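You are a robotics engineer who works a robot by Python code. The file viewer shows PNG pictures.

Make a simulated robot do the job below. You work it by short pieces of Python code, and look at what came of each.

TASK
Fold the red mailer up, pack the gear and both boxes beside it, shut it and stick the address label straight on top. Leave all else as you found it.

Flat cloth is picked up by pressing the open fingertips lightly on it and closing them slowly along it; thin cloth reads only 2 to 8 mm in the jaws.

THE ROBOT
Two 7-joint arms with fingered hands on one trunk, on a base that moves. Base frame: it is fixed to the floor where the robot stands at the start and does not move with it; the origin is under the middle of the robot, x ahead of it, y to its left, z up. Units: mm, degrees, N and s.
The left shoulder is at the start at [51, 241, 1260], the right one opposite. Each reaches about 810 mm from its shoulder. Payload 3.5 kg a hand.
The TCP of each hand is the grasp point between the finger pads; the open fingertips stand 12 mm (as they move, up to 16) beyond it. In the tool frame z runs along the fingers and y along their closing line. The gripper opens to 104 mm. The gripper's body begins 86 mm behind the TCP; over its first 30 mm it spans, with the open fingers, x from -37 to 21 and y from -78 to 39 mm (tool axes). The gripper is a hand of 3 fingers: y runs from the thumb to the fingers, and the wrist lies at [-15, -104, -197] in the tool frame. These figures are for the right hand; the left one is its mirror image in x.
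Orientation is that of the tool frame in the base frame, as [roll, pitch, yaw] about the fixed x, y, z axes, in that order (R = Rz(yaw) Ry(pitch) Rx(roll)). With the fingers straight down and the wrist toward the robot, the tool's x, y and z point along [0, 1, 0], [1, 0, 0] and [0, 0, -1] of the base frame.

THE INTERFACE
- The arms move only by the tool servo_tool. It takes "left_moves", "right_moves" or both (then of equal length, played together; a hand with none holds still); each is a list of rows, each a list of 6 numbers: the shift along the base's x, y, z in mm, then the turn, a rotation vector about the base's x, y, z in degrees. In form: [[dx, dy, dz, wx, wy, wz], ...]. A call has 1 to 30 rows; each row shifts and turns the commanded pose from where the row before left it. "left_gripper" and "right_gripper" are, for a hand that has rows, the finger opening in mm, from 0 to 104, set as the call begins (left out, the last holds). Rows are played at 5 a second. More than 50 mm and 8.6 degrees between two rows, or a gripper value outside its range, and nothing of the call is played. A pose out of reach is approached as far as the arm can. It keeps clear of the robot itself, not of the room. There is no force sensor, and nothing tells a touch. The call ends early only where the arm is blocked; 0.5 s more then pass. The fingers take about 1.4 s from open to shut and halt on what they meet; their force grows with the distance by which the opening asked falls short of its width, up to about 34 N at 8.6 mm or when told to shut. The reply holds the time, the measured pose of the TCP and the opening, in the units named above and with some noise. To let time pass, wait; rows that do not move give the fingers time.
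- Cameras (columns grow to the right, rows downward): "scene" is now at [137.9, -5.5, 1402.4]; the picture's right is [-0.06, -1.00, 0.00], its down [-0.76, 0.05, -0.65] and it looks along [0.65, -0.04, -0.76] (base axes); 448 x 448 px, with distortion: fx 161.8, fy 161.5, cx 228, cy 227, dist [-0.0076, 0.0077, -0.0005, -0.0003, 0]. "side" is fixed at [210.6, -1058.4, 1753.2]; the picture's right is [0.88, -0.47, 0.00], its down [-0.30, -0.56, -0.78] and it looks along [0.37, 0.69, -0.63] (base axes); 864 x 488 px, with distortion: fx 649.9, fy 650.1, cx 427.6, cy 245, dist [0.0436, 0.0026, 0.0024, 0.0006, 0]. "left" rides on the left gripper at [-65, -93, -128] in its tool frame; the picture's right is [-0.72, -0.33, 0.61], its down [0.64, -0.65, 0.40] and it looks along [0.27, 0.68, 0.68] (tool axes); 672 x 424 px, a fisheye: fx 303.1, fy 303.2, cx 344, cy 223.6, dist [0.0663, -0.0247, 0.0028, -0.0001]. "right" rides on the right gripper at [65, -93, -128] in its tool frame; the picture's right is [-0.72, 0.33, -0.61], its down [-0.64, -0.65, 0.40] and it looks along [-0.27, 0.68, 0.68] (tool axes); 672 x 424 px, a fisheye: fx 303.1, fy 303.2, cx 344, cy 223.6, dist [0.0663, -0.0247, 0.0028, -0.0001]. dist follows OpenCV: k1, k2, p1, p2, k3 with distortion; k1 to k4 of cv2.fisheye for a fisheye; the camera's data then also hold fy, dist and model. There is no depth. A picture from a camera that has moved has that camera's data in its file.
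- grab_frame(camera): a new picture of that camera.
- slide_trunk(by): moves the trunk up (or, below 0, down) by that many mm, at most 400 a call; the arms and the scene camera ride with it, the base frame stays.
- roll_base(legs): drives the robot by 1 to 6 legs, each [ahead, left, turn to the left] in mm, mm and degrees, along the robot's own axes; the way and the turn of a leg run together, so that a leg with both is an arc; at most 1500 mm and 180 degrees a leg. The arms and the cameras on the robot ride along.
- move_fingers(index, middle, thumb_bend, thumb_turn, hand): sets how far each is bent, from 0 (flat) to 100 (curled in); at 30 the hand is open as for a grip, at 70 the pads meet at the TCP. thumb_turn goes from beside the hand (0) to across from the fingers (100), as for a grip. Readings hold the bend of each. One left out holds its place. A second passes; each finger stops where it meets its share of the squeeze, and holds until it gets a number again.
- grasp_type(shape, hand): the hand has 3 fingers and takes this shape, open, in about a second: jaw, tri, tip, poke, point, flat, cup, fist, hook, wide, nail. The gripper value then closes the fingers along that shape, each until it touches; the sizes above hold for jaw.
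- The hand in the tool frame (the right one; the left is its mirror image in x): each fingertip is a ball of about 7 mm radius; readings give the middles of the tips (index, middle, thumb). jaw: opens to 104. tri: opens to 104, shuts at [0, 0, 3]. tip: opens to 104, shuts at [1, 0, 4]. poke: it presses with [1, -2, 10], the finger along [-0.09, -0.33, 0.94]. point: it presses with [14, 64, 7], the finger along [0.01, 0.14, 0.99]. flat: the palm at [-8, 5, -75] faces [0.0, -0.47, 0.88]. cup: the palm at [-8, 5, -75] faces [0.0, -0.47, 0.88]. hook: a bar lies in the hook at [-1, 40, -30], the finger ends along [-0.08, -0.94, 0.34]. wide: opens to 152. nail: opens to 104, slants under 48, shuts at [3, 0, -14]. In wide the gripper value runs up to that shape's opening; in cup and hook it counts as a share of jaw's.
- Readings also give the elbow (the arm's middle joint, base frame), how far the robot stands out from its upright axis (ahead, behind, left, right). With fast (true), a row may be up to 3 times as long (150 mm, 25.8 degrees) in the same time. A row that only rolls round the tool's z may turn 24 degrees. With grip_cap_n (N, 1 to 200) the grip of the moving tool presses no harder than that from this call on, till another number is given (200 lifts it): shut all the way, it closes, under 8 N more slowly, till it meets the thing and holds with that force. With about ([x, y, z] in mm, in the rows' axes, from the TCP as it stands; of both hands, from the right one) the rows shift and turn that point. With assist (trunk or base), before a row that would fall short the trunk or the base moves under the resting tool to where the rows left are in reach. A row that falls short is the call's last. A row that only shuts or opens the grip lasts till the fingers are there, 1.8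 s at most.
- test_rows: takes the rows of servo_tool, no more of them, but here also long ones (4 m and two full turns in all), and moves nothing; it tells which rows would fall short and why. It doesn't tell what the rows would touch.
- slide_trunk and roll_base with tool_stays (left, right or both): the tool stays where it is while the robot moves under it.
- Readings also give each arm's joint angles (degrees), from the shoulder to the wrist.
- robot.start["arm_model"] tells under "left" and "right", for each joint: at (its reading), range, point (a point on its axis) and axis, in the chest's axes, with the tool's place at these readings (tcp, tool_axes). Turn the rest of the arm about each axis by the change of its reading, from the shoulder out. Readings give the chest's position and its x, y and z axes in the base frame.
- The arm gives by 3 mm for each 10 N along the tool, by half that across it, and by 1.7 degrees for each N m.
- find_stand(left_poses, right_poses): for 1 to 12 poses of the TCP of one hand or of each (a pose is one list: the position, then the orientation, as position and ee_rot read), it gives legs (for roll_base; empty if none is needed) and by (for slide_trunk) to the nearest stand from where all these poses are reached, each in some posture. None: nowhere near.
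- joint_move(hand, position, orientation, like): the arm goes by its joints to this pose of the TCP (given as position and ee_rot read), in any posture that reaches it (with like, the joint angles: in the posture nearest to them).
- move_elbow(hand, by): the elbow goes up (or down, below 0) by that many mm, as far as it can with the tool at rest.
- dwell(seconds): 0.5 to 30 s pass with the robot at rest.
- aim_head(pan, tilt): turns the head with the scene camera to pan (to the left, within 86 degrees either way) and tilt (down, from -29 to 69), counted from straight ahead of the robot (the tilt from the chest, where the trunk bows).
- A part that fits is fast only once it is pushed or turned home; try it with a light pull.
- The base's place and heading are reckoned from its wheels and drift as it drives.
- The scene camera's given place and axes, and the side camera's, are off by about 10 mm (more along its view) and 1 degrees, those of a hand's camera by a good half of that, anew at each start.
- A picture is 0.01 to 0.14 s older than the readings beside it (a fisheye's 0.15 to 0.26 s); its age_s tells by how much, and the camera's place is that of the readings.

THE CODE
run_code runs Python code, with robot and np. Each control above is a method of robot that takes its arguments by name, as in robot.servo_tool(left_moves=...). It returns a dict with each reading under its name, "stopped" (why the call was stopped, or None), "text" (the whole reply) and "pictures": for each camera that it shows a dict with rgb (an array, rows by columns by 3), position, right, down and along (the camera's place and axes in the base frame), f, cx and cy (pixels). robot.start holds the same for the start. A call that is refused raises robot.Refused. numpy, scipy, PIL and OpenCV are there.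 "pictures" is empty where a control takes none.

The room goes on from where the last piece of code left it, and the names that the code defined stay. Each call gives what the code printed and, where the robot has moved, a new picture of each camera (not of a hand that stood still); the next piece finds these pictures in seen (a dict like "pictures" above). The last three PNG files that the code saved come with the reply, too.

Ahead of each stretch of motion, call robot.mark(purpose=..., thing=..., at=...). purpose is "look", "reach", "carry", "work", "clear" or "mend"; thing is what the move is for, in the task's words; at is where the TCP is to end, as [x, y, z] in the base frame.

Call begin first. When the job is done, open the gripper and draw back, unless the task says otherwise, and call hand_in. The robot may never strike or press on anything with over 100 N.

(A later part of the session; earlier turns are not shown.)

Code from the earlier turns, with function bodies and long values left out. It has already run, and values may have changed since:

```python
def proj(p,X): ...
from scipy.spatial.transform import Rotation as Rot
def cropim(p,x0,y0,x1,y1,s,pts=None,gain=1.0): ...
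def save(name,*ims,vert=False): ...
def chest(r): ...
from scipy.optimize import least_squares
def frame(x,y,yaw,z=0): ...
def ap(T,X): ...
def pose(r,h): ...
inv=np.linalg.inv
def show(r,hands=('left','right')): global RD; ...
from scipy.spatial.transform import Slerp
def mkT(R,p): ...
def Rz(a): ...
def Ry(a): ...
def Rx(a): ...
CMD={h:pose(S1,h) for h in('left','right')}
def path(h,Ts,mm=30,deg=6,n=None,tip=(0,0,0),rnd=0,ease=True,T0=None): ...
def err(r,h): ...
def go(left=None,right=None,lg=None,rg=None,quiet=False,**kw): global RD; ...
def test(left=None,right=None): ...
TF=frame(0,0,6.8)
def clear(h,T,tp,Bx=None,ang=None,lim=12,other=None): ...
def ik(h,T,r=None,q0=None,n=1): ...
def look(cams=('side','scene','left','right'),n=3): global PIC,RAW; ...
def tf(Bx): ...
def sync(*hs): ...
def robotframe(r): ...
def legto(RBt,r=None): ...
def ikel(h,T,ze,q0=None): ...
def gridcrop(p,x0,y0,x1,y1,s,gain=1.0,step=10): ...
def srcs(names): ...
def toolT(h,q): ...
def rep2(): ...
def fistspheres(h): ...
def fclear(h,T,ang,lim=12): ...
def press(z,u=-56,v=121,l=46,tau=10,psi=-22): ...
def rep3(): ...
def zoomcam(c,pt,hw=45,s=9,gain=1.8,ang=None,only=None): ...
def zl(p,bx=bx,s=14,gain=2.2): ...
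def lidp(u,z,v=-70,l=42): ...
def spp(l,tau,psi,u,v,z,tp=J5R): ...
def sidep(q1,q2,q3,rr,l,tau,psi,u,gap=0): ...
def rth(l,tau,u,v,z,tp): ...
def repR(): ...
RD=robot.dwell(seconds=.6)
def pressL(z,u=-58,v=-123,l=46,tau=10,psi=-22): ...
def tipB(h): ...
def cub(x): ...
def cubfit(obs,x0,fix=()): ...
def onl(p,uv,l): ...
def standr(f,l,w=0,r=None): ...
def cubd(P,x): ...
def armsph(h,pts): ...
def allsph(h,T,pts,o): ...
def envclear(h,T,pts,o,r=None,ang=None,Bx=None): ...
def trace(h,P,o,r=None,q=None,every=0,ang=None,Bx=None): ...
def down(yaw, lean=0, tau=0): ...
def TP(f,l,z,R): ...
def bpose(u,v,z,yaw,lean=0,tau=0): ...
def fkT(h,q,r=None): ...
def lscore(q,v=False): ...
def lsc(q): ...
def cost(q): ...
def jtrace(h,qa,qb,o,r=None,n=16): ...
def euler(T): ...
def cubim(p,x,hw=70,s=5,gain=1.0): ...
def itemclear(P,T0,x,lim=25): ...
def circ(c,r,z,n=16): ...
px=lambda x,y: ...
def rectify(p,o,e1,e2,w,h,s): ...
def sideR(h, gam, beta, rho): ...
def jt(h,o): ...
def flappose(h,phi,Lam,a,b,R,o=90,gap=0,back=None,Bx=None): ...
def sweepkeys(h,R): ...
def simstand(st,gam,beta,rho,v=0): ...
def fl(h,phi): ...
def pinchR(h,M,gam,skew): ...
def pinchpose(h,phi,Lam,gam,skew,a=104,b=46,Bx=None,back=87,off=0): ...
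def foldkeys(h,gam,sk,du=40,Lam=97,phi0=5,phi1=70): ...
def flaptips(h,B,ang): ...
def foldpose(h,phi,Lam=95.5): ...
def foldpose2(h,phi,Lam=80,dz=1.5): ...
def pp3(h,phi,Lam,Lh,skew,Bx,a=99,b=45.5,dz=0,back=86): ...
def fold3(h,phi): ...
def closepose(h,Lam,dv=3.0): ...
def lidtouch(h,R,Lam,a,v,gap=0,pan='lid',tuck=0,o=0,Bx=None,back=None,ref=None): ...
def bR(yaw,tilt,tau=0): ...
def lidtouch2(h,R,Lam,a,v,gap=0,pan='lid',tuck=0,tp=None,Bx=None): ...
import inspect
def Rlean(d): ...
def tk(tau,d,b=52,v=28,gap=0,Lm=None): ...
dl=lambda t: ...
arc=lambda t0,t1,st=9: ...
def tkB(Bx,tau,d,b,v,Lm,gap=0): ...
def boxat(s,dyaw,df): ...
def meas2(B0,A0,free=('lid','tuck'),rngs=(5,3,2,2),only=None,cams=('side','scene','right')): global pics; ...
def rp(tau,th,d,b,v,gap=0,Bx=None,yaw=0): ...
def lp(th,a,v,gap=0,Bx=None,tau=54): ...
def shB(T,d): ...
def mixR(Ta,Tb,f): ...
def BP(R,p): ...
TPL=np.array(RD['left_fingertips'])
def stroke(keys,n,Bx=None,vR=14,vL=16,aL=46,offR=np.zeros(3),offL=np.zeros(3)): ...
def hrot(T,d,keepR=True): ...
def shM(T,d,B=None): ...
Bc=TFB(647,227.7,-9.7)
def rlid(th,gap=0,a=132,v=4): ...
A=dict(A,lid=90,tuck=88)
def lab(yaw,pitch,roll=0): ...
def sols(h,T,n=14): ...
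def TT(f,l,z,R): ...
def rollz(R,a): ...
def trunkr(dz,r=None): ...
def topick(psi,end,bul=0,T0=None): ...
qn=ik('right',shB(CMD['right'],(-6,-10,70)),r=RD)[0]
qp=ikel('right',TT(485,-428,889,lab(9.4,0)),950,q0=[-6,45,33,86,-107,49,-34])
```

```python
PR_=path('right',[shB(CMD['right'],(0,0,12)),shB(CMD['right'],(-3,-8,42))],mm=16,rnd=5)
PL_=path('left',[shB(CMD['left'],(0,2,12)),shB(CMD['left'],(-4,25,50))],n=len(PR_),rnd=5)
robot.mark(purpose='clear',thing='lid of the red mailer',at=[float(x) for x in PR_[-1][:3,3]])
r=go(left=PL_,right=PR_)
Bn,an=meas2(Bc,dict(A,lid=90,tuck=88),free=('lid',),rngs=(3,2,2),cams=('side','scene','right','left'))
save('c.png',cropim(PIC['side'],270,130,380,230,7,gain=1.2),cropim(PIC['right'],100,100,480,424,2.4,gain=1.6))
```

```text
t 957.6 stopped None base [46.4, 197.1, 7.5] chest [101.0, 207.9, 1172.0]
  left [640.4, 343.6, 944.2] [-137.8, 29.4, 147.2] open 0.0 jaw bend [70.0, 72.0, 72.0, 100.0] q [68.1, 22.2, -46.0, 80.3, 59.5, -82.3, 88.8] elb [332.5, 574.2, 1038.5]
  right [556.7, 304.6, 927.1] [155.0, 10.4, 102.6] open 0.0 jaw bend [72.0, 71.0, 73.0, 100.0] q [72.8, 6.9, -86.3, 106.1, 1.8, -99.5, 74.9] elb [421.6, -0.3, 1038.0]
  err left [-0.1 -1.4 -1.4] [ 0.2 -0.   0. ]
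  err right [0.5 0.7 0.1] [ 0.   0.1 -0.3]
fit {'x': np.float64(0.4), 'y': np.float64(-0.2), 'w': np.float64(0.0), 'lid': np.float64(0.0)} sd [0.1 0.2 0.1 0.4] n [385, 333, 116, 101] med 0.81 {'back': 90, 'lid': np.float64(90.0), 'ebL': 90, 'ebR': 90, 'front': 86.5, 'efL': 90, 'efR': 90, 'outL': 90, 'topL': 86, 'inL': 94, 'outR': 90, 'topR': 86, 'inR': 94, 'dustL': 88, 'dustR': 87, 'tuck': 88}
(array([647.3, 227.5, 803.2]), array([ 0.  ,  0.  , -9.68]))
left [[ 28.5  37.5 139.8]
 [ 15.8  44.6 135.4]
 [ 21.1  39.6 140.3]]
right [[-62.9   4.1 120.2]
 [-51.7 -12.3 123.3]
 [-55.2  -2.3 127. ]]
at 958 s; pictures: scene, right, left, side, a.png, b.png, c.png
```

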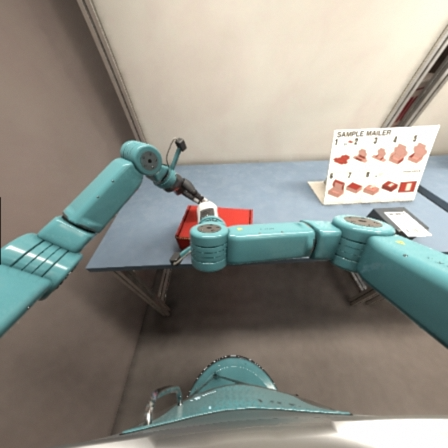

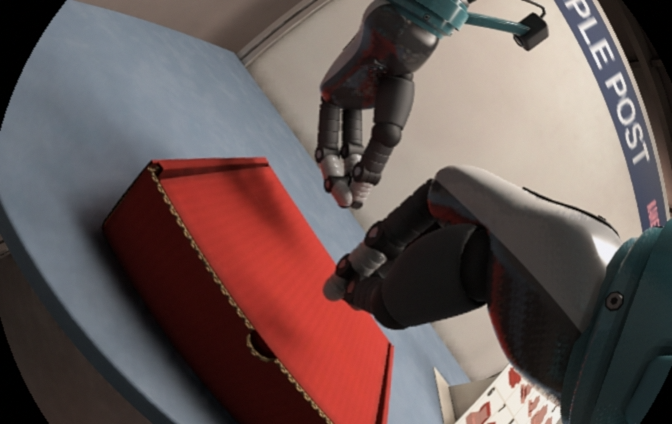

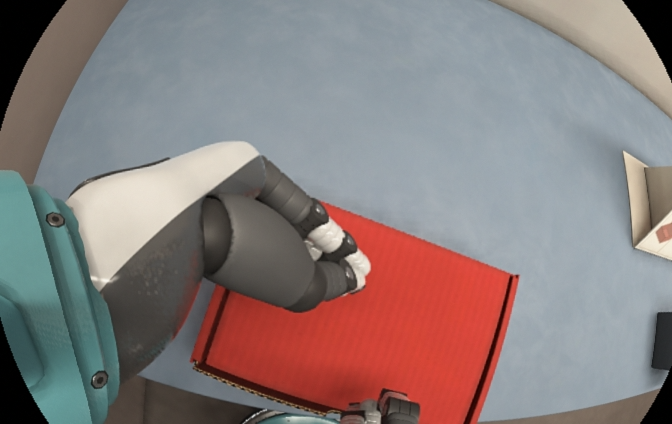

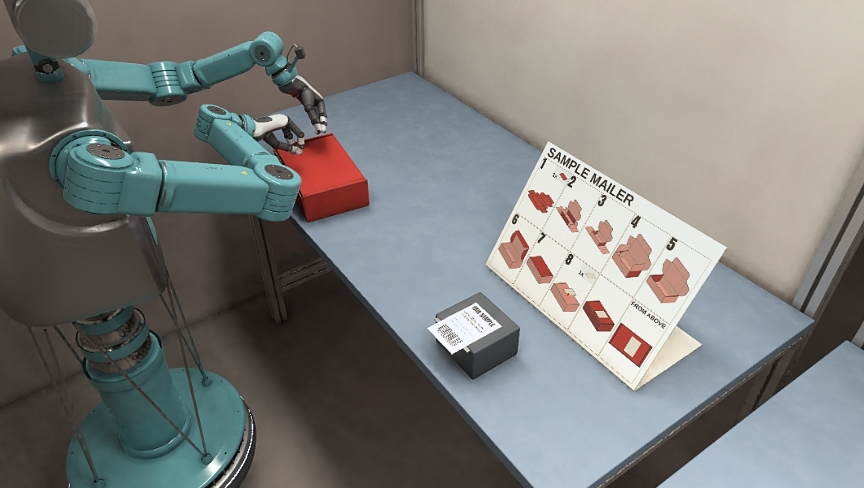

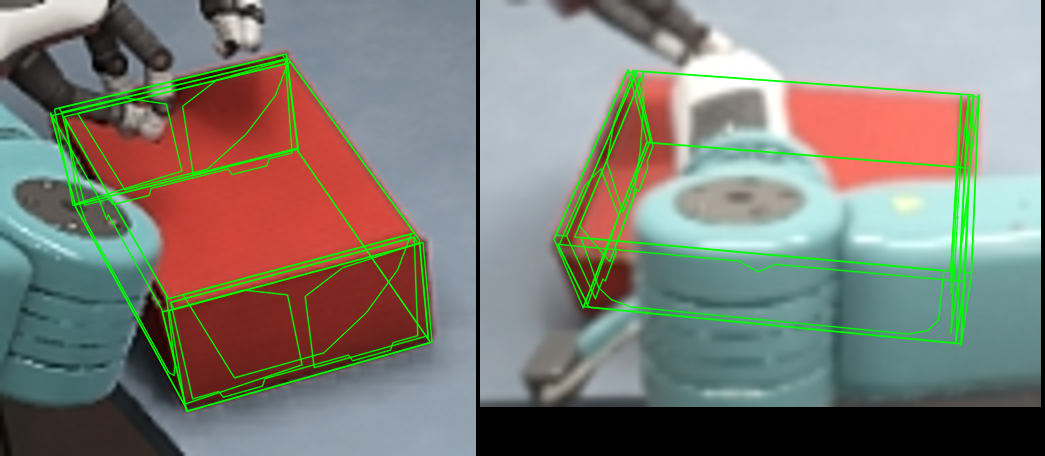

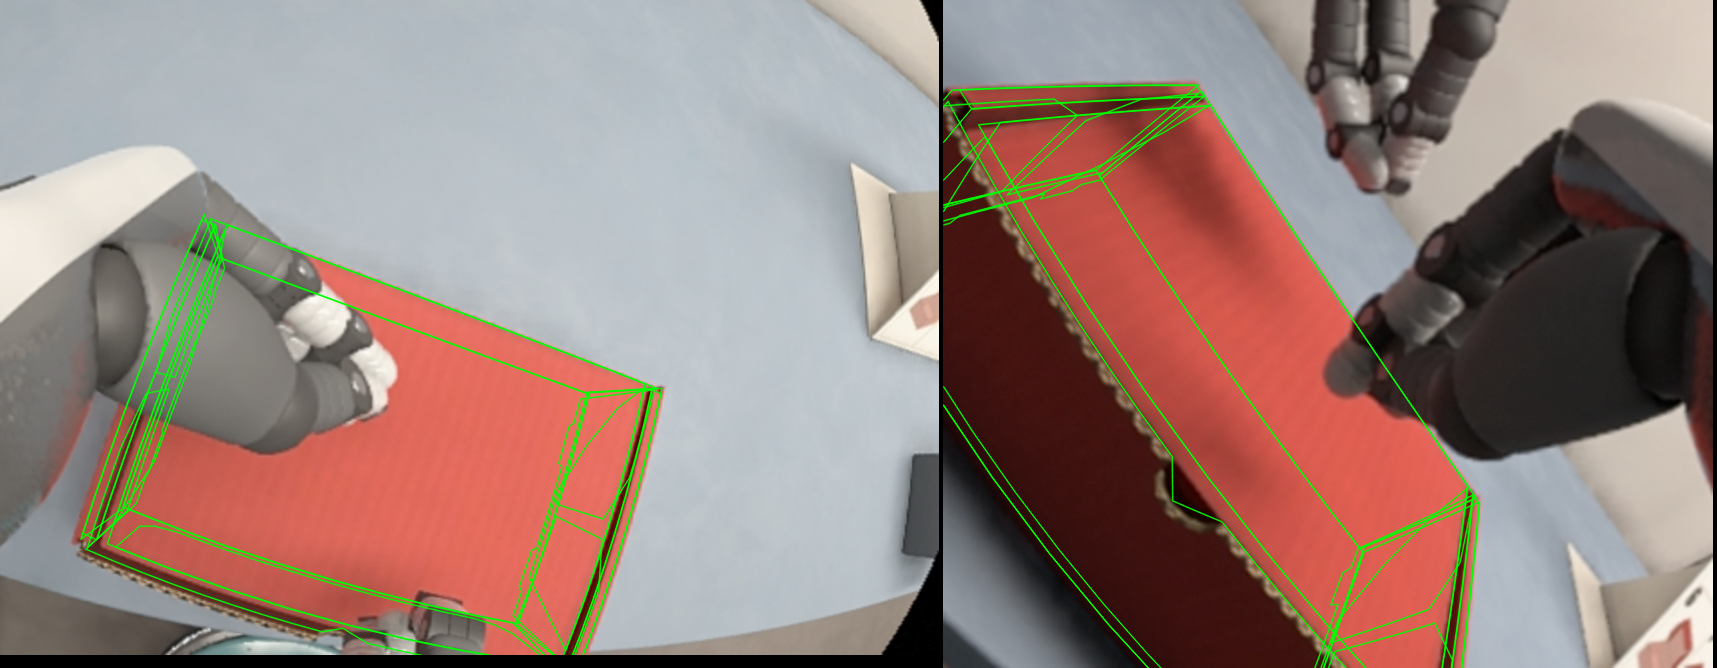

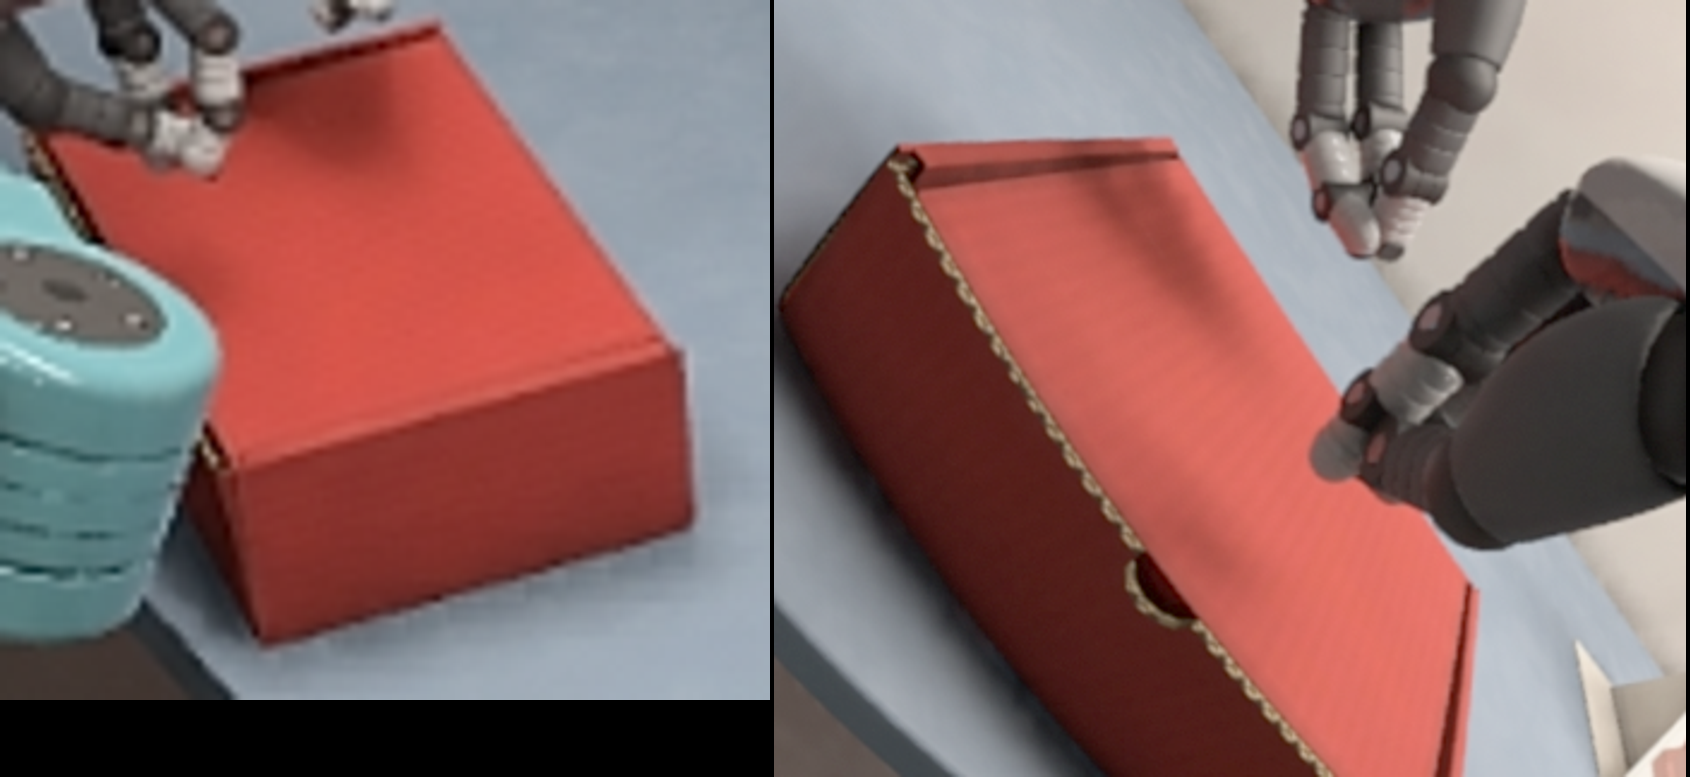

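```python
Bc=Bn; Bi=inv(Bc); A=dict(A,lid=91.3,tuck=88)
base0=ap(inv(TF),[*RD['robot x, y, heading'][:2],0]); print(base0, tf(robotframe(RD)))
T0=CMD['right']; Rt0=TF[:3,:3].T@T0[:3,:3]; print(ap(inv(TF),T0[:3,3]).round())
for (df,dl_),psi in (((-70,-260),0),((-70,-330),0),((-90,-300),-5)):
    Rg=lab(-0.6+psi,0); Rg_=Rg@Rz(170); end=np.array([485-df,-424-dl_,905.]); Ws=[]
    p0=ap(inv(TF),T0[:3,3])
    for f,p in ((.3,p0+(end-p0)*.3+[12,0,32]),(.65,p0+(end-p0)*.65+[18,0,30]),(1,end)):
        R=Slerp([0,1],Rot.from_matrix([Rt0,Rg_]))(f).as_matrix()@Rz(-170*f); Ws.append(TT(*p,R))
    P=path('right',Ws,mm=40,deg=8.2,rnd=40)
    print(df,dl_,psi); q=trace('right',P,34,every=6)
    rr=standr(base0[0]+df,base0[1]+dl_,0.6)
    Pp=path('right',[TT(520,-428,878,Rg),TT(560,-428,874,Rg),TT(555,-428,905,Rg)],mm=20,T0=TT(485,-424,905,Rg)); q=trace('right',Pp,20,q=q,r=rr,every=3)
```

```text
[ 69.41102173 190.21955752   0.        ] (array([ 69.4, 190.2,   0. ]), array([0.  , 0.  , 0.61]))
[588. 236. 927.]
-70 -260 0
0 elb [ 422.  -69. 1043.] wr [ 409.  210. 1061.] q [ 74.  10. -88. 110.   2. -97.  72.] 0.0 (32, 'thumb3', 'front') (433, 'upper')
6 elb [ 381. -233. 1124.] wr [ 417.   39. 1069.] q [  89.   44. -102.  130.    4.  -58.   41.] 0.0 (59, 'thumb3', 'topR') (426, 'thumb3')
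12 elb [ 314. -297. 1197.] wr [ 424.  -68. 1079.] q [ 115.   61. -129.  131.   14.  -31.   -7.] 0.0 (83, 'index2', 'topR') (342, 'thumb3')
18 elb [ 263. -324. 1196.] wr [ 389. -118. 1055.] q [ 124.   71. -147.  135.   14.  -42.  -57.] 0.0 (174, 'middle1', 'topR') (289, 'index3')
22 elb [ 226. -338. 1165.] wr [ 358. -147. 1009.] q [ 115.   79. -147.  133.   -5.  -51.  -77.] 0.0 (256, 'middle3', 'topR') (261, 'index3')
right 23 ikerr 0.0 margin [ 41.  33.   0.   9. 146.  18.  95.] |q6|min 28.0 maxstep 10.0 q [ 115.   79. -147.  133.   -5.  -51.  -77.] {'table': (49, 'middle1', 22), 'box': (32, 'thumb3', 'front', 0)}
0 elb [ 168. -595. 1166.] wr [ 297. -408. 1003.] q [ 113.   77. -146.  131.   -6.  -50.  -75.] 0.0 (523, 'middle3', 'outR') (304, 'middle3')
3 elb [ 218. -574. 1167.] wr [ 347. -411.  980.] q [ 108.   67. -142.  119.   -5.  -46.  -67.] 0.0 (512, 'flange', 'outR') (250, 'middle3')
6 elb [ 213. -577. 1182.] wr [ 358. -411. 1009.] q [ 115.   67. -144.  120.    2.  -45.  -73.] 0.0 (514, 'flange', 'topR') (248, 'middle3')
right 7 ikerr 0.0 margin [ 55.  70.   1.  13. 157.  65.  97.] |q6|min 44.0 maxstep 4.0 q [ 115.   67. -144.  120.    2.  -45.  -73.] {'printer': (9, 'middle3', 4), 'table': (25, 'middle1', 4)}
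-70 -330 0
0 elb [ 422.  -68. 1043.] wr [ 409.  211. 1061.] q [ 74.  10. -88. 110.   2. -97.  72.] 0.0 (32, 'thumb3', 'front') (433, 'upper')
6 elb [ 395. -214. 1122.] wr [ 417.   60. 1069.] q [  89.   40. -102.  128.    5.  -61.   42.] 0.0 (56, 'thumb3', 'topR') (443, 'thumb3')
12 elb [ 349. -270. 1198.] wr [ 424.  -28. 1079.] q [ 112.   53. -126.  131.   13.  -38.   -1.] 0.0 (56, 'index2', 'outR') (371, 'thumb3')
18 elb [ 337. -276. 1224.] wr [ 389.  -59. 1055.] q [ 123.   53. -147.  137.   10.  -52.  -38.] 0.0 (116, 'middle1', 'topR') (324, 'index3')
22 elb [ 320. -295. 1181.] wr [ 358.  -77. 1009.] q [ 111.   59. -147.  137.   -3.  -68.  -62.] 0.0 (187, 'middle3', 'topR') (290, 'index3')
right 23 ikerr 0.0 margin [ 45.  33.   0.   6. 150.  18. 100.] |q6|min 36.0 maxstep 8.0 q [ 111.   59. -147.  137.   -3.  -68.  -62.] {'table': (49, 'middle1', 22), 'box': (32, 'thumb3', 'front', 0)}
0 elb [ 255. -621. 1179.] wr [ 297. -408. 1003.] q [ 110.   58. -146.  135.   -3.  -66.  -62.] 0.0 (523, 'middle3', 'outR') (304, 'middle3')
3 elb [ 280. -601. 1174.] wr [ 347. -411.  980.] q [ 107.   52. -144.  122.   -1.  -59.  -59.] 0.0 (512, 'flange', 'outR') (250, 'middle3')
6 elb [ 275. -604. 1194.] wr [ 358. -411. 1009.] q [ 113.   53. -144.  124.    4.  -57.  -63.] 0.0 (514, 'flange', 'topR') (248, 'middle3')
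right 7 ikerr 0.0 margin [ 57.  74.   1.   9. 160.  49. 109.] |q6|min 56.0 maxstep 4.0 q [ 113.   53. -144.  124.    4.  -57.  -63.] {'printer': (9, 'middle3', 4), 'table': (25, 'middle1', 4)}
-90 -300 -5
0 elb [ 422.  -68. 1043.] wr [ 409.  211. 1061.] q [ 74.  10. -87. 109.   2. -97.  72.] 0.0 (32, 'thumb3', 'front') (433, 'upper')
6 elb [ 393. -217. 1122.] wr [ 421.   57. 1070.] q [  89.   40. -101.  128.    5.  -62.   41.] 0.0 (57, 'thumb3', 'topR') (433, 'thumb3')
12 elb [ 344. -274. 1197.] wr [ 432.  -35. 1081.] q [ 112.   54. -125.  130.   15.  -39.   -3.] 0.0 (64, 'index2', 'outR') (352, 'thumb3')
18 elb [ 331. -280. 1225.] wr [ 406.  -70. 1055.] q [ 123.   54. -147.  133.   13.  -50.  -39.] 0.0 (135, 'middle1', 'topR') (296, 'index3')
22 elb [ 316. -297. 1186.] wr [ 380.  -90. 1009.] q [ 113.   60. -147.  133.    1.  -66.  -62.] 0.0 (209, 'palm', 'outR') (259, 'index3')
right 23 ikerr 0.0 margin [ 44.  33.   0.  10. 147.  18. 100.] |q6|min 36.0 maxstep 8.0 q [ 113.   60. -147.  133.    1.  -66.  -62.] {'table': (48, 'middle1', 22), 'box': (32, 'thumb3', 'front', 0)}
0 elb [ 232. -593. 1184.] wr [ 299. -391. 1003.] q [ 112.   58. -146.  130.    1.  -64.  -61.] 0.0 (516, 'flange', 'outR') (303, 'middle3')
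3 elb [ 260. -571. 1177.] wr [ 349. -394.  980.] q [ 108.   52. -143.  117.    2.  -57.  -58.] 0.0 (501, 'flange', 'topR') (250, 'middle3')
6 elb [ 255. -573. 1197.] wr [ 360. -394. 1009.] q [ 114.   53. -144.  119.    8.  -55.  -62.] 0.0 (502, 'flange', 'outR') (247, 'middle3')
right 7 ikerr 0.0 margin [ 56.  73.   1.  14. 156.  51. 110.] |q6|min 55.0 maxstep 4.0 q [ 114.   53. -144.  119.    8.  -55.  -62.] {'printer': (8, 'middle3', 4), 'table': (25, 'middle1', 4)}
at 958 s; pictures: none, as the robot has not moved
```

```python
qn=np.array(RD['right_joint angles'])
for (df,dl_),ze in (((-80,-320),980),((-80,-320),1030),((-80,-280),1000)):
    Rg=lab(-0.6,0); Tpre=TT(485-df,-424-dl_,905,Rg)
    qp=ikel('right',Tpre,ze,q0=[50,40,-60,135,5,-70,-110]); T,p=fkT('right',qp,RD); print(df,dl_,ze,qp.round(),ap(inv(TF),p[3]).round(),np.abs(T-Tpre).max().round(2))
    jtrace('right',qn,qp,34)
    print([ap(inv(TF),fkT('right',qn+(qp-qn)*t,RD)[0][:3,3]).round().tolist() for t in np.linspace(0,1,7)])
    rr=standr(base0[0]+df,base0[1]+dl_,0.6)
    Pp=path('right',[TT(520,-428,878,Rg),TT(560,-428,874,Rg),TT(555,-428,905,Rg),TT(545,-300,940,lab(-5,8))],mm=20,T0=TT(485,-424,905,Rg)); q=trace('right',Pp,20,q=qp,r=rr,every=0)
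    rb=standr(70,240,0.6); M_=robotframe(rb)@inv(robotframe(rr)); Tb=M_@Pp[-1]; print('after',ap(inv(TF),Tb[:3,3]).round())
    Tq=BP(Bc[:3,:3]@Ry(17)@lab(0,0),(-42,-19,103))
    q=trace('right',path('right',[shB(Tq,(-5,0,25)),Tq],T0=Tb),0,q=q,r=rb)
```

```text
-80 -320 980 [   7.   54.  -23.  135.    6.  -66. -125.] [ 169. -282.  980.] 0.0
{'table': (26, 'index2', 10), 'box': (-10, 'index1', 'efR', 7)}
[[588.0, 237.0, 925.0], [582.0, 183.0, 891.0], [581.0, 118.0, 867.0], [582.0, 47.0, 855.0], [581.0, -22.0, 858.0], [575.0, -75.0, 876.0], [565.0, -104.0, 905.0]]
right 14 ikerr 0.0 margin [ 74.  47. 107.  11. 152.  17.  40.] |q6|min 59.0 maxstep 5.0 q [  39.   24.  -40.  123.    5.  -98. -130.] {'printer': (9, 'middle3', 4), 'table': (25, 'middle1', 4)}
after [626.  70. 940.]
right 7 ikerr 0.0 margin [106.  21.  94.  22. 159.   3.  43.] |q6|min 101.0 maxstep 5.0 q [  45.   -1.  -53.  103.   -5. -109. -120.] {'table': (75, 'middle1', 6), 'box': (0, 'middle1', 'front', 6)}
-80 -320 1030 [  20.   65.  -41.  135.    4.  -65. -110.] [ 200. -310. 1030.] 0.0
{'table': (28, 'index2', 10), 'box': (-10, 'index1', 'dustR', 6)}
[[588.0, 237.0, 925.0], [589.0, 170.0, 889.0], [589.0, 98.0, 866.0], [588.0, 26.0, 856.0], [584.0, -38.0, 861.0], [577.0, -83.0, 880.0], [565.0, -104.0, 905.0]]
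right 14 ikerr 0.0 margin [ 87.  54.  96.  11. 152.  18.  52.] |q6|min 58.0 maxstep 6.0 q [  47.   31.  -51.  123.   11.  -97. -119.] {'printer': (9, 'middle3', 4), 'table': (25, 'middle1', 4)}
after [626.  70. 940.]
right 7 ikerr 0.0 margin [114.  26.  87.  22. 153.   3.  54.] |q6|min 100.0 maxstep 6.0 q [  52.    3.  -60.  103.    5. -108. -110.] {'table': (75, 'middle1', 6), 'box': (0, 'middle1', 'front', 6)}
-80 -280 1000 [  -2.   58.  -12.  133.   11.  -58. -128.] [ 146. -297. 1000.] 0.0
{'table': (11, 'index2', 10), 'box': (-10, 'index1', 'lid', 5)}
[[588.0, 237.0, 925.0], [583.0, 179.0, 885.0], [583.0, 107.0, 855.0], [583.0, 24.0, 838.0], [580.0, -56.0, 841.0], [573.0, -117.0, 866.0], [565.0, -144.0, 905.0]]
right 14 ikerr 0.0 margin [ 66.  53. 112.  13. 147.  20.  36.] |q6|min 54.0 maxstep 6.0 q [  36.   30.  -35.  125.    9.  -95. -132.] {'printer': (9, 'middle3', 4), 'table': (25, 'middle1', 4)}
after [626.  30. 940.]
right 9 ikerr 0.0 margin [103.  21.  94.  20. 157.   2.  40.] |q6|min 98.0 maxstep 5.0 q [  45.   -1.  -53.  103.   -5. -109. -120.] {'table': (75, 'middle1', 8), 'box': (0, 'middle1', 'front', 8)}
at 958 s; pictures: none, as the robot has not moved
```

```python
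df,dl_=-80,-320
Rg=lab(-0.6,0); Rg_=Rg@Rz(170); end=np.array([487-df,-426-dl_,900.]); Ws=[]; p0=ap(inv(TF),T0[:3,3])
for f,p in ((.3,p0+(end-p0)*.3+[16,0,26]),(.65,p0+(end-p0)*.65+[22,0,22]),(1,end)):
    R=Slerp([0,1],Rot.from_matrix([Rt0,Rg_]))(f).as_matrix()@Rz(-170*f); Ws.append(TT(*p,R))
P=path('right',Ws,mm=40,deg=8.2,rnd=40)
q=trace('right',P,34); print(min(clear('right',T,jt('right',34),None,None,lim=900,other=(pose(RD,'left'),TPL))['hand'][0] for T in P))
t_=test(right=P); print(t_ if t_ is not None else '')
```

```text
right 23 ikerr 0.0 margin [ 45.  33.   0.  10. 153.  18. 100.] |q6|min 33.0 maxstep 9.0 q [ 111.   61. -147.  134.   -3.  -64.  -63.] {'table': (43, 'middle1', 22), 'box': (31, 'thumb3', 'front', 0)}
29
right every row is in reach
right fingertips at the last pose, as now bent (base frame): [[578.0, -44.0, 902.0], [577.0, -25.0, 896.0], [574.0, -35.0, 895.0]]
at 958 s; pictures: scene, side
```

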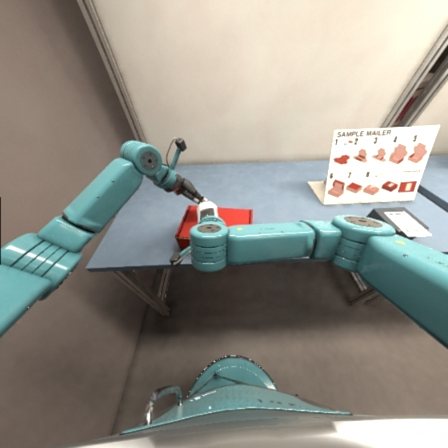

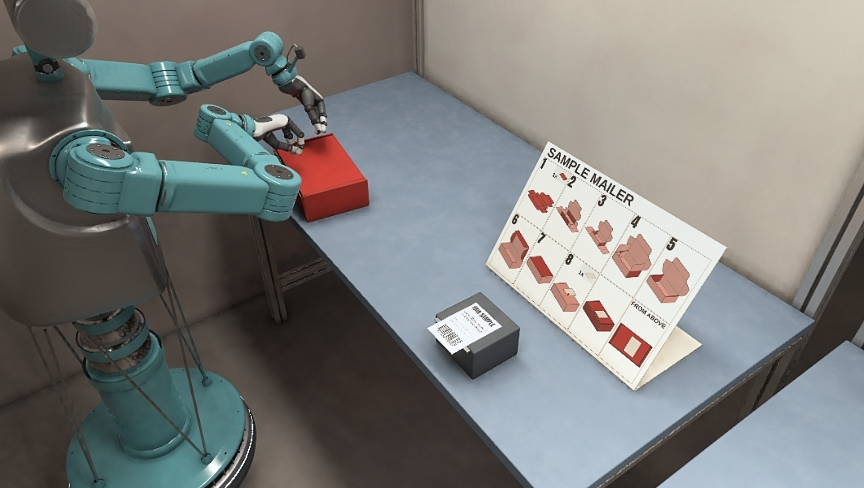

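```python
LAB0={c:PIC[c] for c in ('side','scene')}
robot.mark(purpose='reach',thing='address label',at=[float(x) for x in TT(487,-426,900,Rg)[:3,3]])
r=go(right=P,rg=34)
print(err(r,'right'))
if not r['stopped']:
    leg=legto(TF@frame(base0[0]+df,base0[1]+dl_,0.6)); print(leg)
    r=robot.roll_base(legs=[leg]); RD=r; show(r); sync(r) if 'r' in inspect.signature(sync).parameters else sync()
    print(tf(robotframe(RD)),ap(inv(TF),CMD['right'][:3,3]).round(1))
```

```text
t 962.7 stopped None base [46.4, 197.1, 7.5] chest [101.0, 207.9, 1171.1]
  right [574.1, -38.2, 898.2] [-90.0, 0.0, -83.8] open 33.6 jaw bend [57.0, 57.0, 56.0, 100.0] q [96.5, 67.4, -129.0, 134.2, -2.3, -63.7, -74.1] elb [321.2, -276.5, 1142.4]
  err left [ 0.1 -0.9 -1.4] [ 0.2 -0.   0. ]
  err right [-1.5 -0.1 -1.8] [-0. -0.  0.]
(array([-1.5, -0.1, -1.8]), array([-0., -0.,  0.]))
[-83.38039366752145, -319.1358807136294, -0.01213958637336814]
t 965.2 stopped None base [8.6, -134.1, 7.6] chest [60.9, -124.2, 1171.1]
  left [599.4, 12.2, 945.8] [-137.8, 29.4, 147.1] open 0.0 jaw bend [70.0, 72.0, 72.0, 100.0] q [68.9, 22.9, -47.3, 80.3, 60.6, -81.6, 89.3] elb [293.1, 247.2, 1038.6]
  right [534.9, -369.6, 899.2] [-89.8, 0.2, -84.1] open 33.6 jaw bend [57.0, 57.0, 56.0, 100.0] q [96.6, 67.3, -128.9, 134.2, -2.2, -63.7, -74.0] elb [280.8, -610.4, 1144.8]
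(array([  -7.3, -134.2,    0. ]), array([0.  , 0.  , 0.53])) [ 567. -106.  900.]
at 965 s; pictures: scene, right, left, side
```

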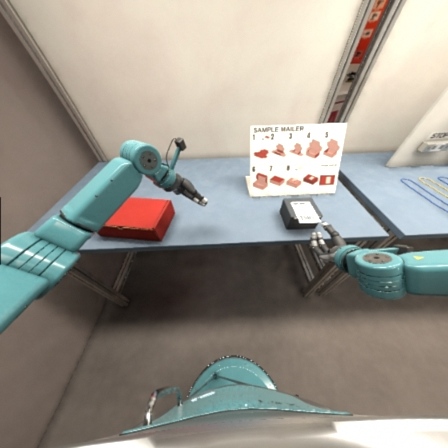

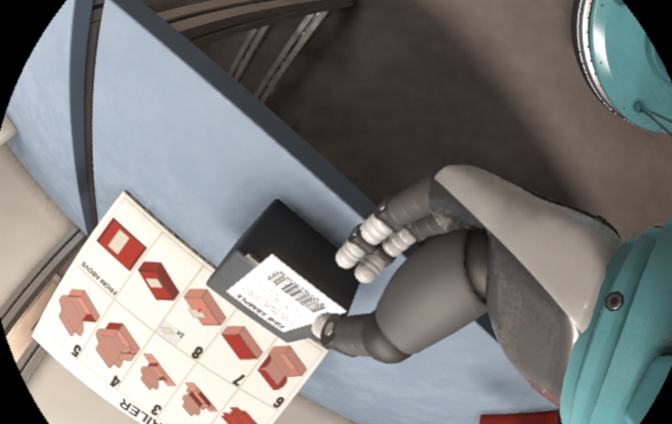

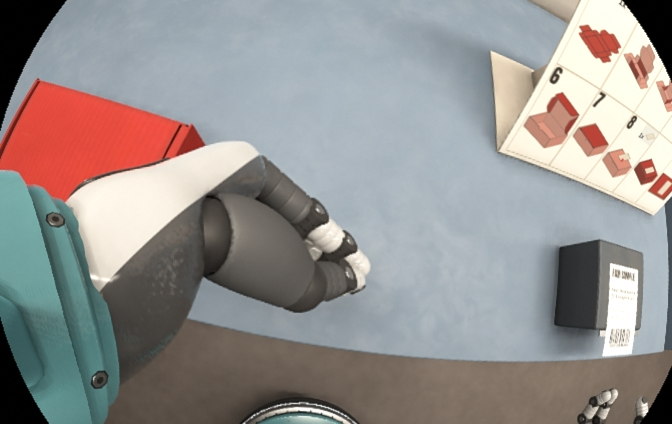

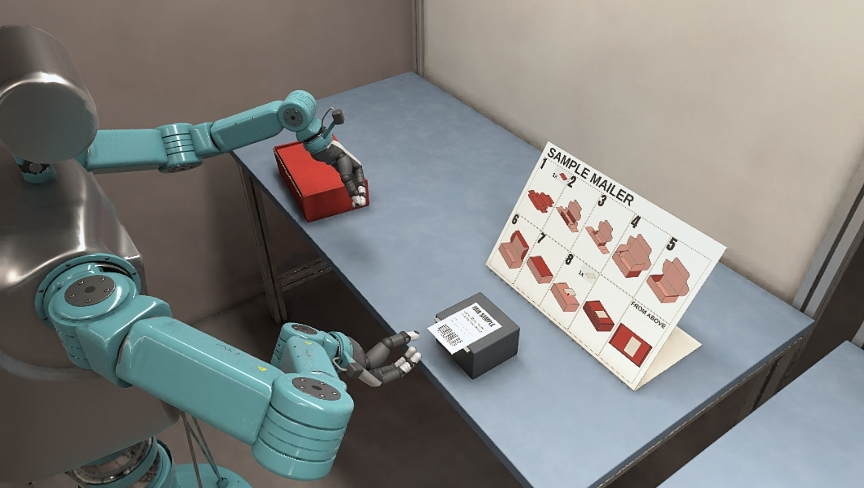

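```python
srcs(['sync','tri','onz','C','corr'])
for h in ('left','right'): print(h,ap(inv(TF),CMD[h][:3,3]).round(1),ap(inv(TF),pose(RD,h)[:3,3]).round(1))
look(n=4)
save('a.png',gridcrop(PIC['right'],200,190,380,350,7,gain=1.0),gridcrop(PIC['left'],585,250,660,365,8,gain=1.0))
save('b.png',gridcrop(PIC['scene'],275,192,350,270,11,gain=1.0),gridcrop(PIC['side'],385,290,510,385,8))
```

```text
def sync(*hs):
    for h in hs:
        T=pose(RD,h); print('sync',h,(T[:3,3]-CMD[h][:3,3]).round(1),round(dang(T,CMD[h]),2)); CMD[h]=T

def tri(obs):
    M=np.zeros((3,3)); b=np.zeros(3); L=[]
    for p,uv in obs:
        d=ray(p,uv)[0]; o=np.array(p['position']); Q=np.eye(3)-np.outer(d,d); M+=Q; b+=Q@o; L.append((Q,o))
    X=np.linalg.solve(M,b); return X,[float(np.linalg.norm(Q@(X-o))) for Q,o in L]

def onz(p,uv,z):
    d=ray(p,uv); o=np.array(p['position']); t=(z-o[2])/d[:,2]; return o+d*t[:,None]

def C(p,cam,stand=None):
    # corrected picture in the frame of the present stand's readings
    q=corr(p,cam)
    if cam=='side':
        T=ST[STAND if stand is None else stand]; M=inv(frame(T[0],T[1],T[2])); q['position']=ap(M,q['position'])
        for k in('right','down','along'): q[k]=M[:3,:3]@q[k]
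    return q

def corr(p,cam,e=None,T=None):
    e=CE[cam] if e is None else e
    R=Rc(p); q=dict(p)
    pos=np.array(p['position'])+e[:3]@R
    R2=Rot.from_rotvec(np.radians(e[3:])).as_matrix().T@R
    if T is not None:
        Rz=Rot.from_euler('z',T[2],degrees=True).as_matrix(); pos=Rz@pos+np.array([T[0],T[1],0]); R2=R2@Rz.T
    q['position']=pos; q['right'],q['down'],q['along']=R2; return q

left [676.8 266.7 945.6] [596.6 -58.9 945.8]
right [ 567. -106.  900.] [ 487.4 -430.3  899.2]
at 965 s; pictures: a.png, b.png
```

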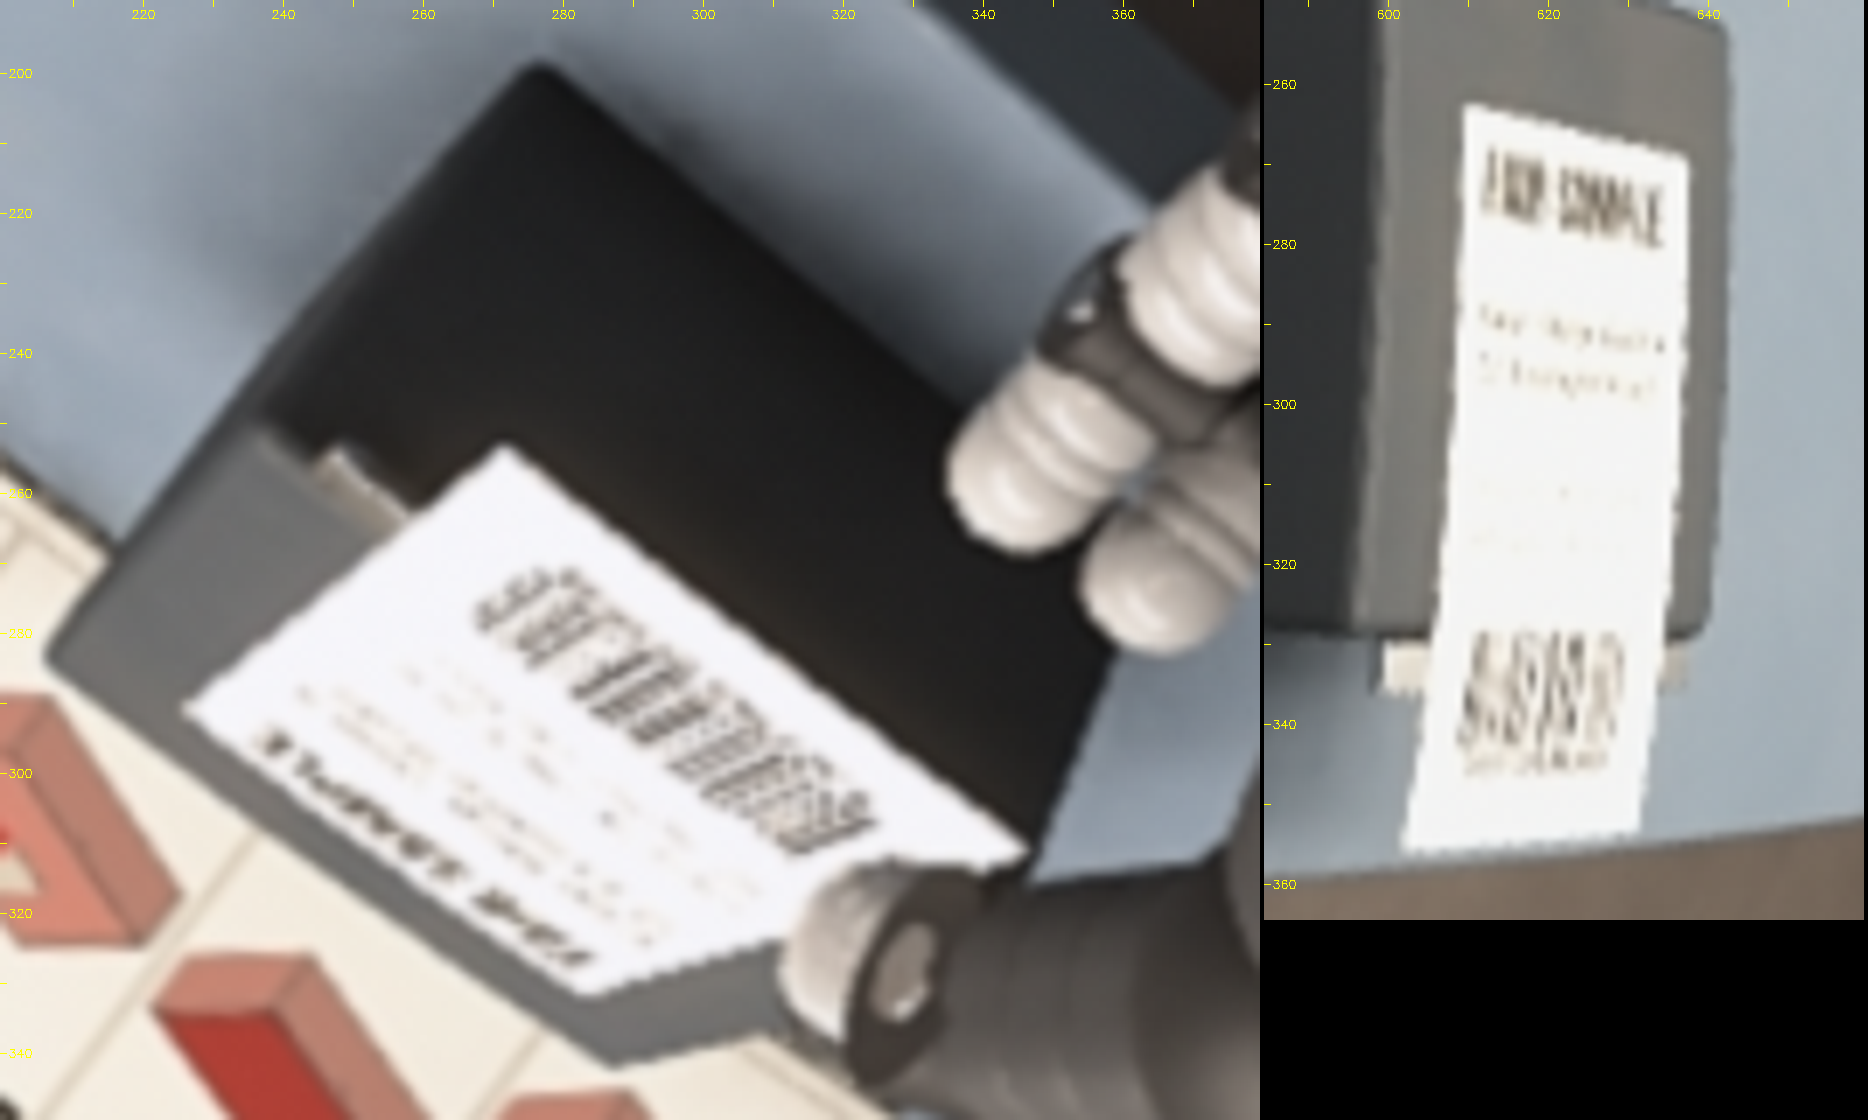

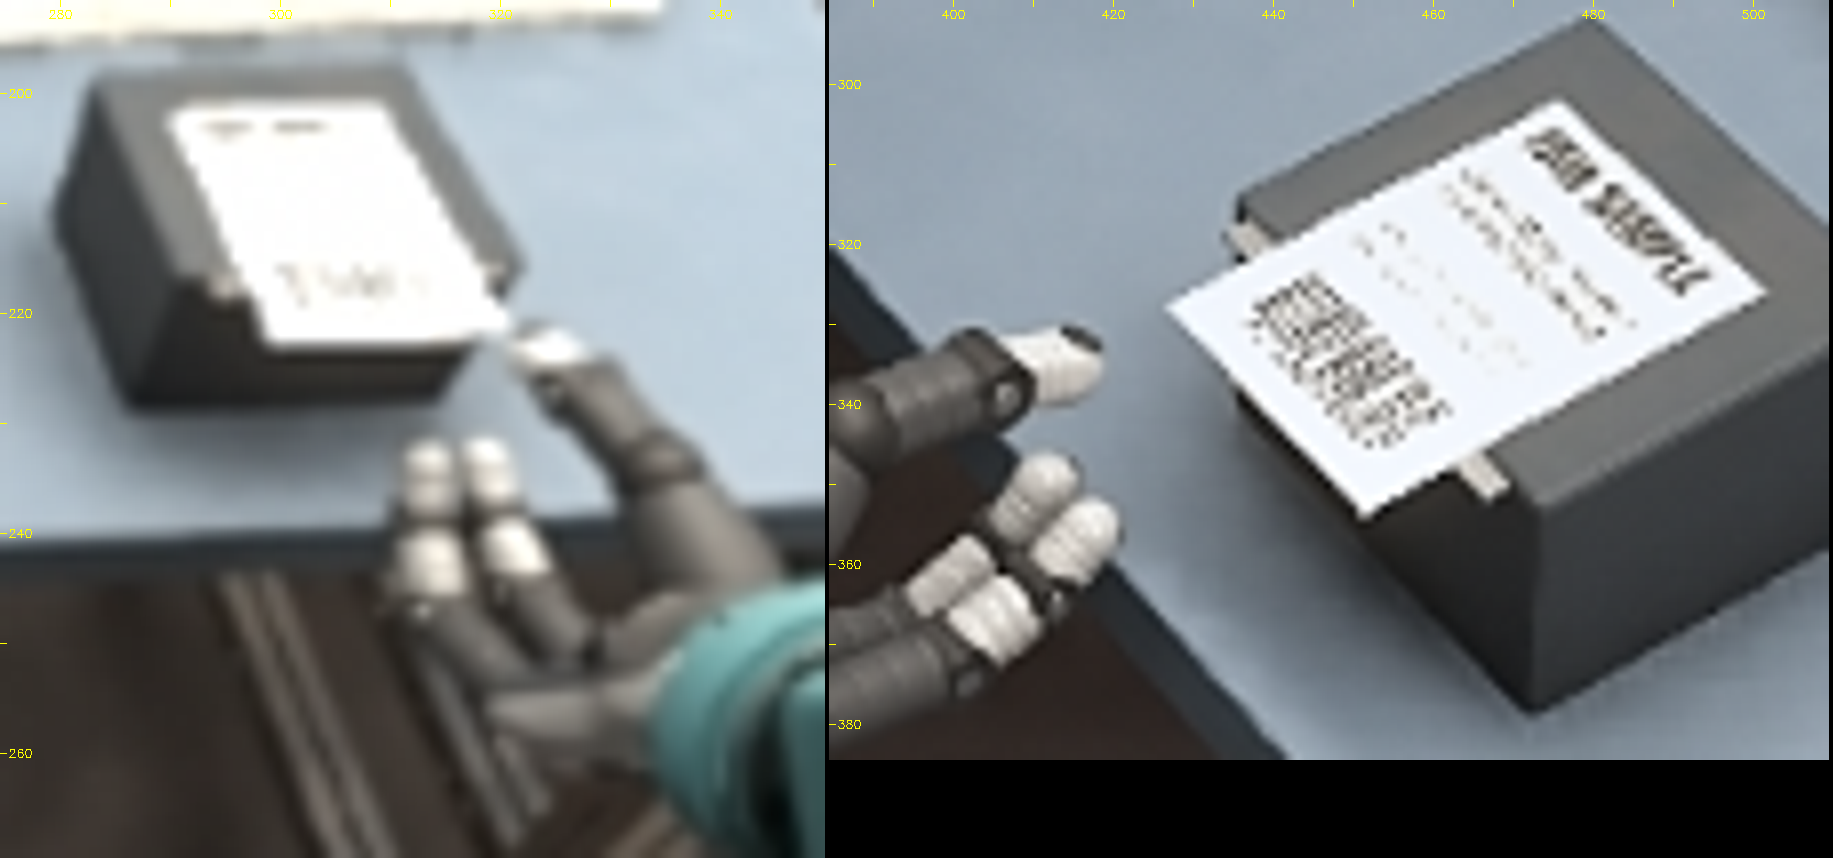

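```python
sync('left','right')
LO={'right':[(346.6,311.2),(271.4,252.9),(225.6,290.6),(283.8,331.9)],'left':[(601.6,356.1),(631.4,353.5),(637.8,269.4),(609.5,262.3)],'side':[(426.6,327.9),(451.4,354.4),(501.9,326.1),(475.6,301.9)],'scene':[(299,223.1),(321,222),(309.3,200.8),(289.8,201.3)]}
def rect(L,W): return np.array([[-L/2,W/2,0],[-L/2,-W/2,0],[L/2,-W/2,0],[L/2,W/2,0.]])
def rfit(cams,x0,free):
    x0=np.array(x0,float)
    def X(y):
        x=x0.copy(); x[free]=y; return x
    def f(y):
        x=X(y); T=TT(x[0],x[1],x[2],Rz(x[3])@Ry(x[6])@Rx(x[7])); return np.concatenate([(proj(PIC[c],ap(T,rect(x[4],x[5])))-np.array(LO[c])).ravel() for c in cams])
    s=least_squares(f,x0[free]); print(cams,X(s.x).round(1),'rms',np.sqrt(np.mean(s.fun**2)).round(2)); return X(s.x)
x0=[604,-428,874,-0.6,114,76,0,0]
xa=rfit(['right','left','side','scene'],x0,[0,1,2,3,4,5])
rfit(['right','side'],x0,[0,1,2,3,4,5]); rfit(['right','left'],x0,[0,1,2,3,4,5]); rfit(['right','scene'],x0,[0,1,2,3,4,5])
for c in LO: rfit([c],x0,[0,1,3,4,5]); rfit([c],x0,[0,1,2,3])
rfit(['right'],x0,[0,1,2,3,6,7])
tp=ap(pose(RD,'right'),np.array(RD['right_fingertips'])); print(ap(inv(TF),tp).round(1))
for c in ('right','side','left','scene'): print(c,proj(PIC[c],tp).round(1).tolist())
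save('a.png',cropim(PIC['right'],290,230,400,350,6,pts=tp),cropim(PIC['side'],385,320,440,380,10,pts=tp),cropim(PIC['left'],570,375,660,424,6,pts=tp))
```

```text
sync left [ -41.1 -332.8    0.2] 0.21
sync right [ -40.7 -331.5   -0.8] 0.41
['right', 'left', 'side', 'scene'] [ 600.4 -429.2  876.4   -0.2  114.4   76.5    0.     0. ] rms 0.47
['right', 'side'] [ 602.1 -428.6  875.5   -0.   114.8   76.8    0.     0. ] rms 0.4
['right', 'left'] [ 600.1 -429.   876.7   -0.1  114.2   76.3    0.     0. ] rms 0.33
['right', 'scene'] [ 599.6 -429.   876.7   -0.1  113.9   76.1    0.     0. ] rms 0.42
['right'] [ 605.6 -427.4  874.     0.   116.7   77.8    0.     0. ] rms 0.33
['right'] [ 599.8 -429.   876.7    0.   114.    76.     0.     0. ] rms 0.33
['left'] [ 600.4 -434.1  874.    -0.5  115.7   78.6    0.     0. ] rms 0.06
['left'] [ 600.2 -427.5  877.9   -0.5  114.    76.     0.     0. ] rms 0.19
['side'] [ 602.4 -428.8  874.    -0.   114.9   77.2    0.     0. ] rms 0.13
['side'] [ 597.2 -435.2  882.8    0.   114.    76.     0.     0. ] rms 0.15
['scene'] [ 600.2 -429.7  874.    -1.2  117.4   78.     0.     0. ] rms 0.12
['scene'] [ 588.3 -421.5  885.6   -1.1  114.    76.     0.     0. ] rms 0.12
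['right'] [ 600.2 -428.9  876.6    0.   114.    76.    -0.2    0.1] rms 0.3
[[ 491.6 -436.3  875.4]
 [ 491.7 -419.2  876.4]
 [ 489.5 -430.7  924.3]]
right [[344.7, 253.4], [363.4, 270.7], [324.5, 323.7]]
side [[416.5, 356.4], [411.1, 349.9], [412.9, 335.8]]
left [[612.7, 393.2], [606.5, 394.8], [640.4, 402.9]]
scene [[318.3, 233.2], [313.2, 233.2], [323.1, 223.7]]
at 965 s; pictures: a.png
```

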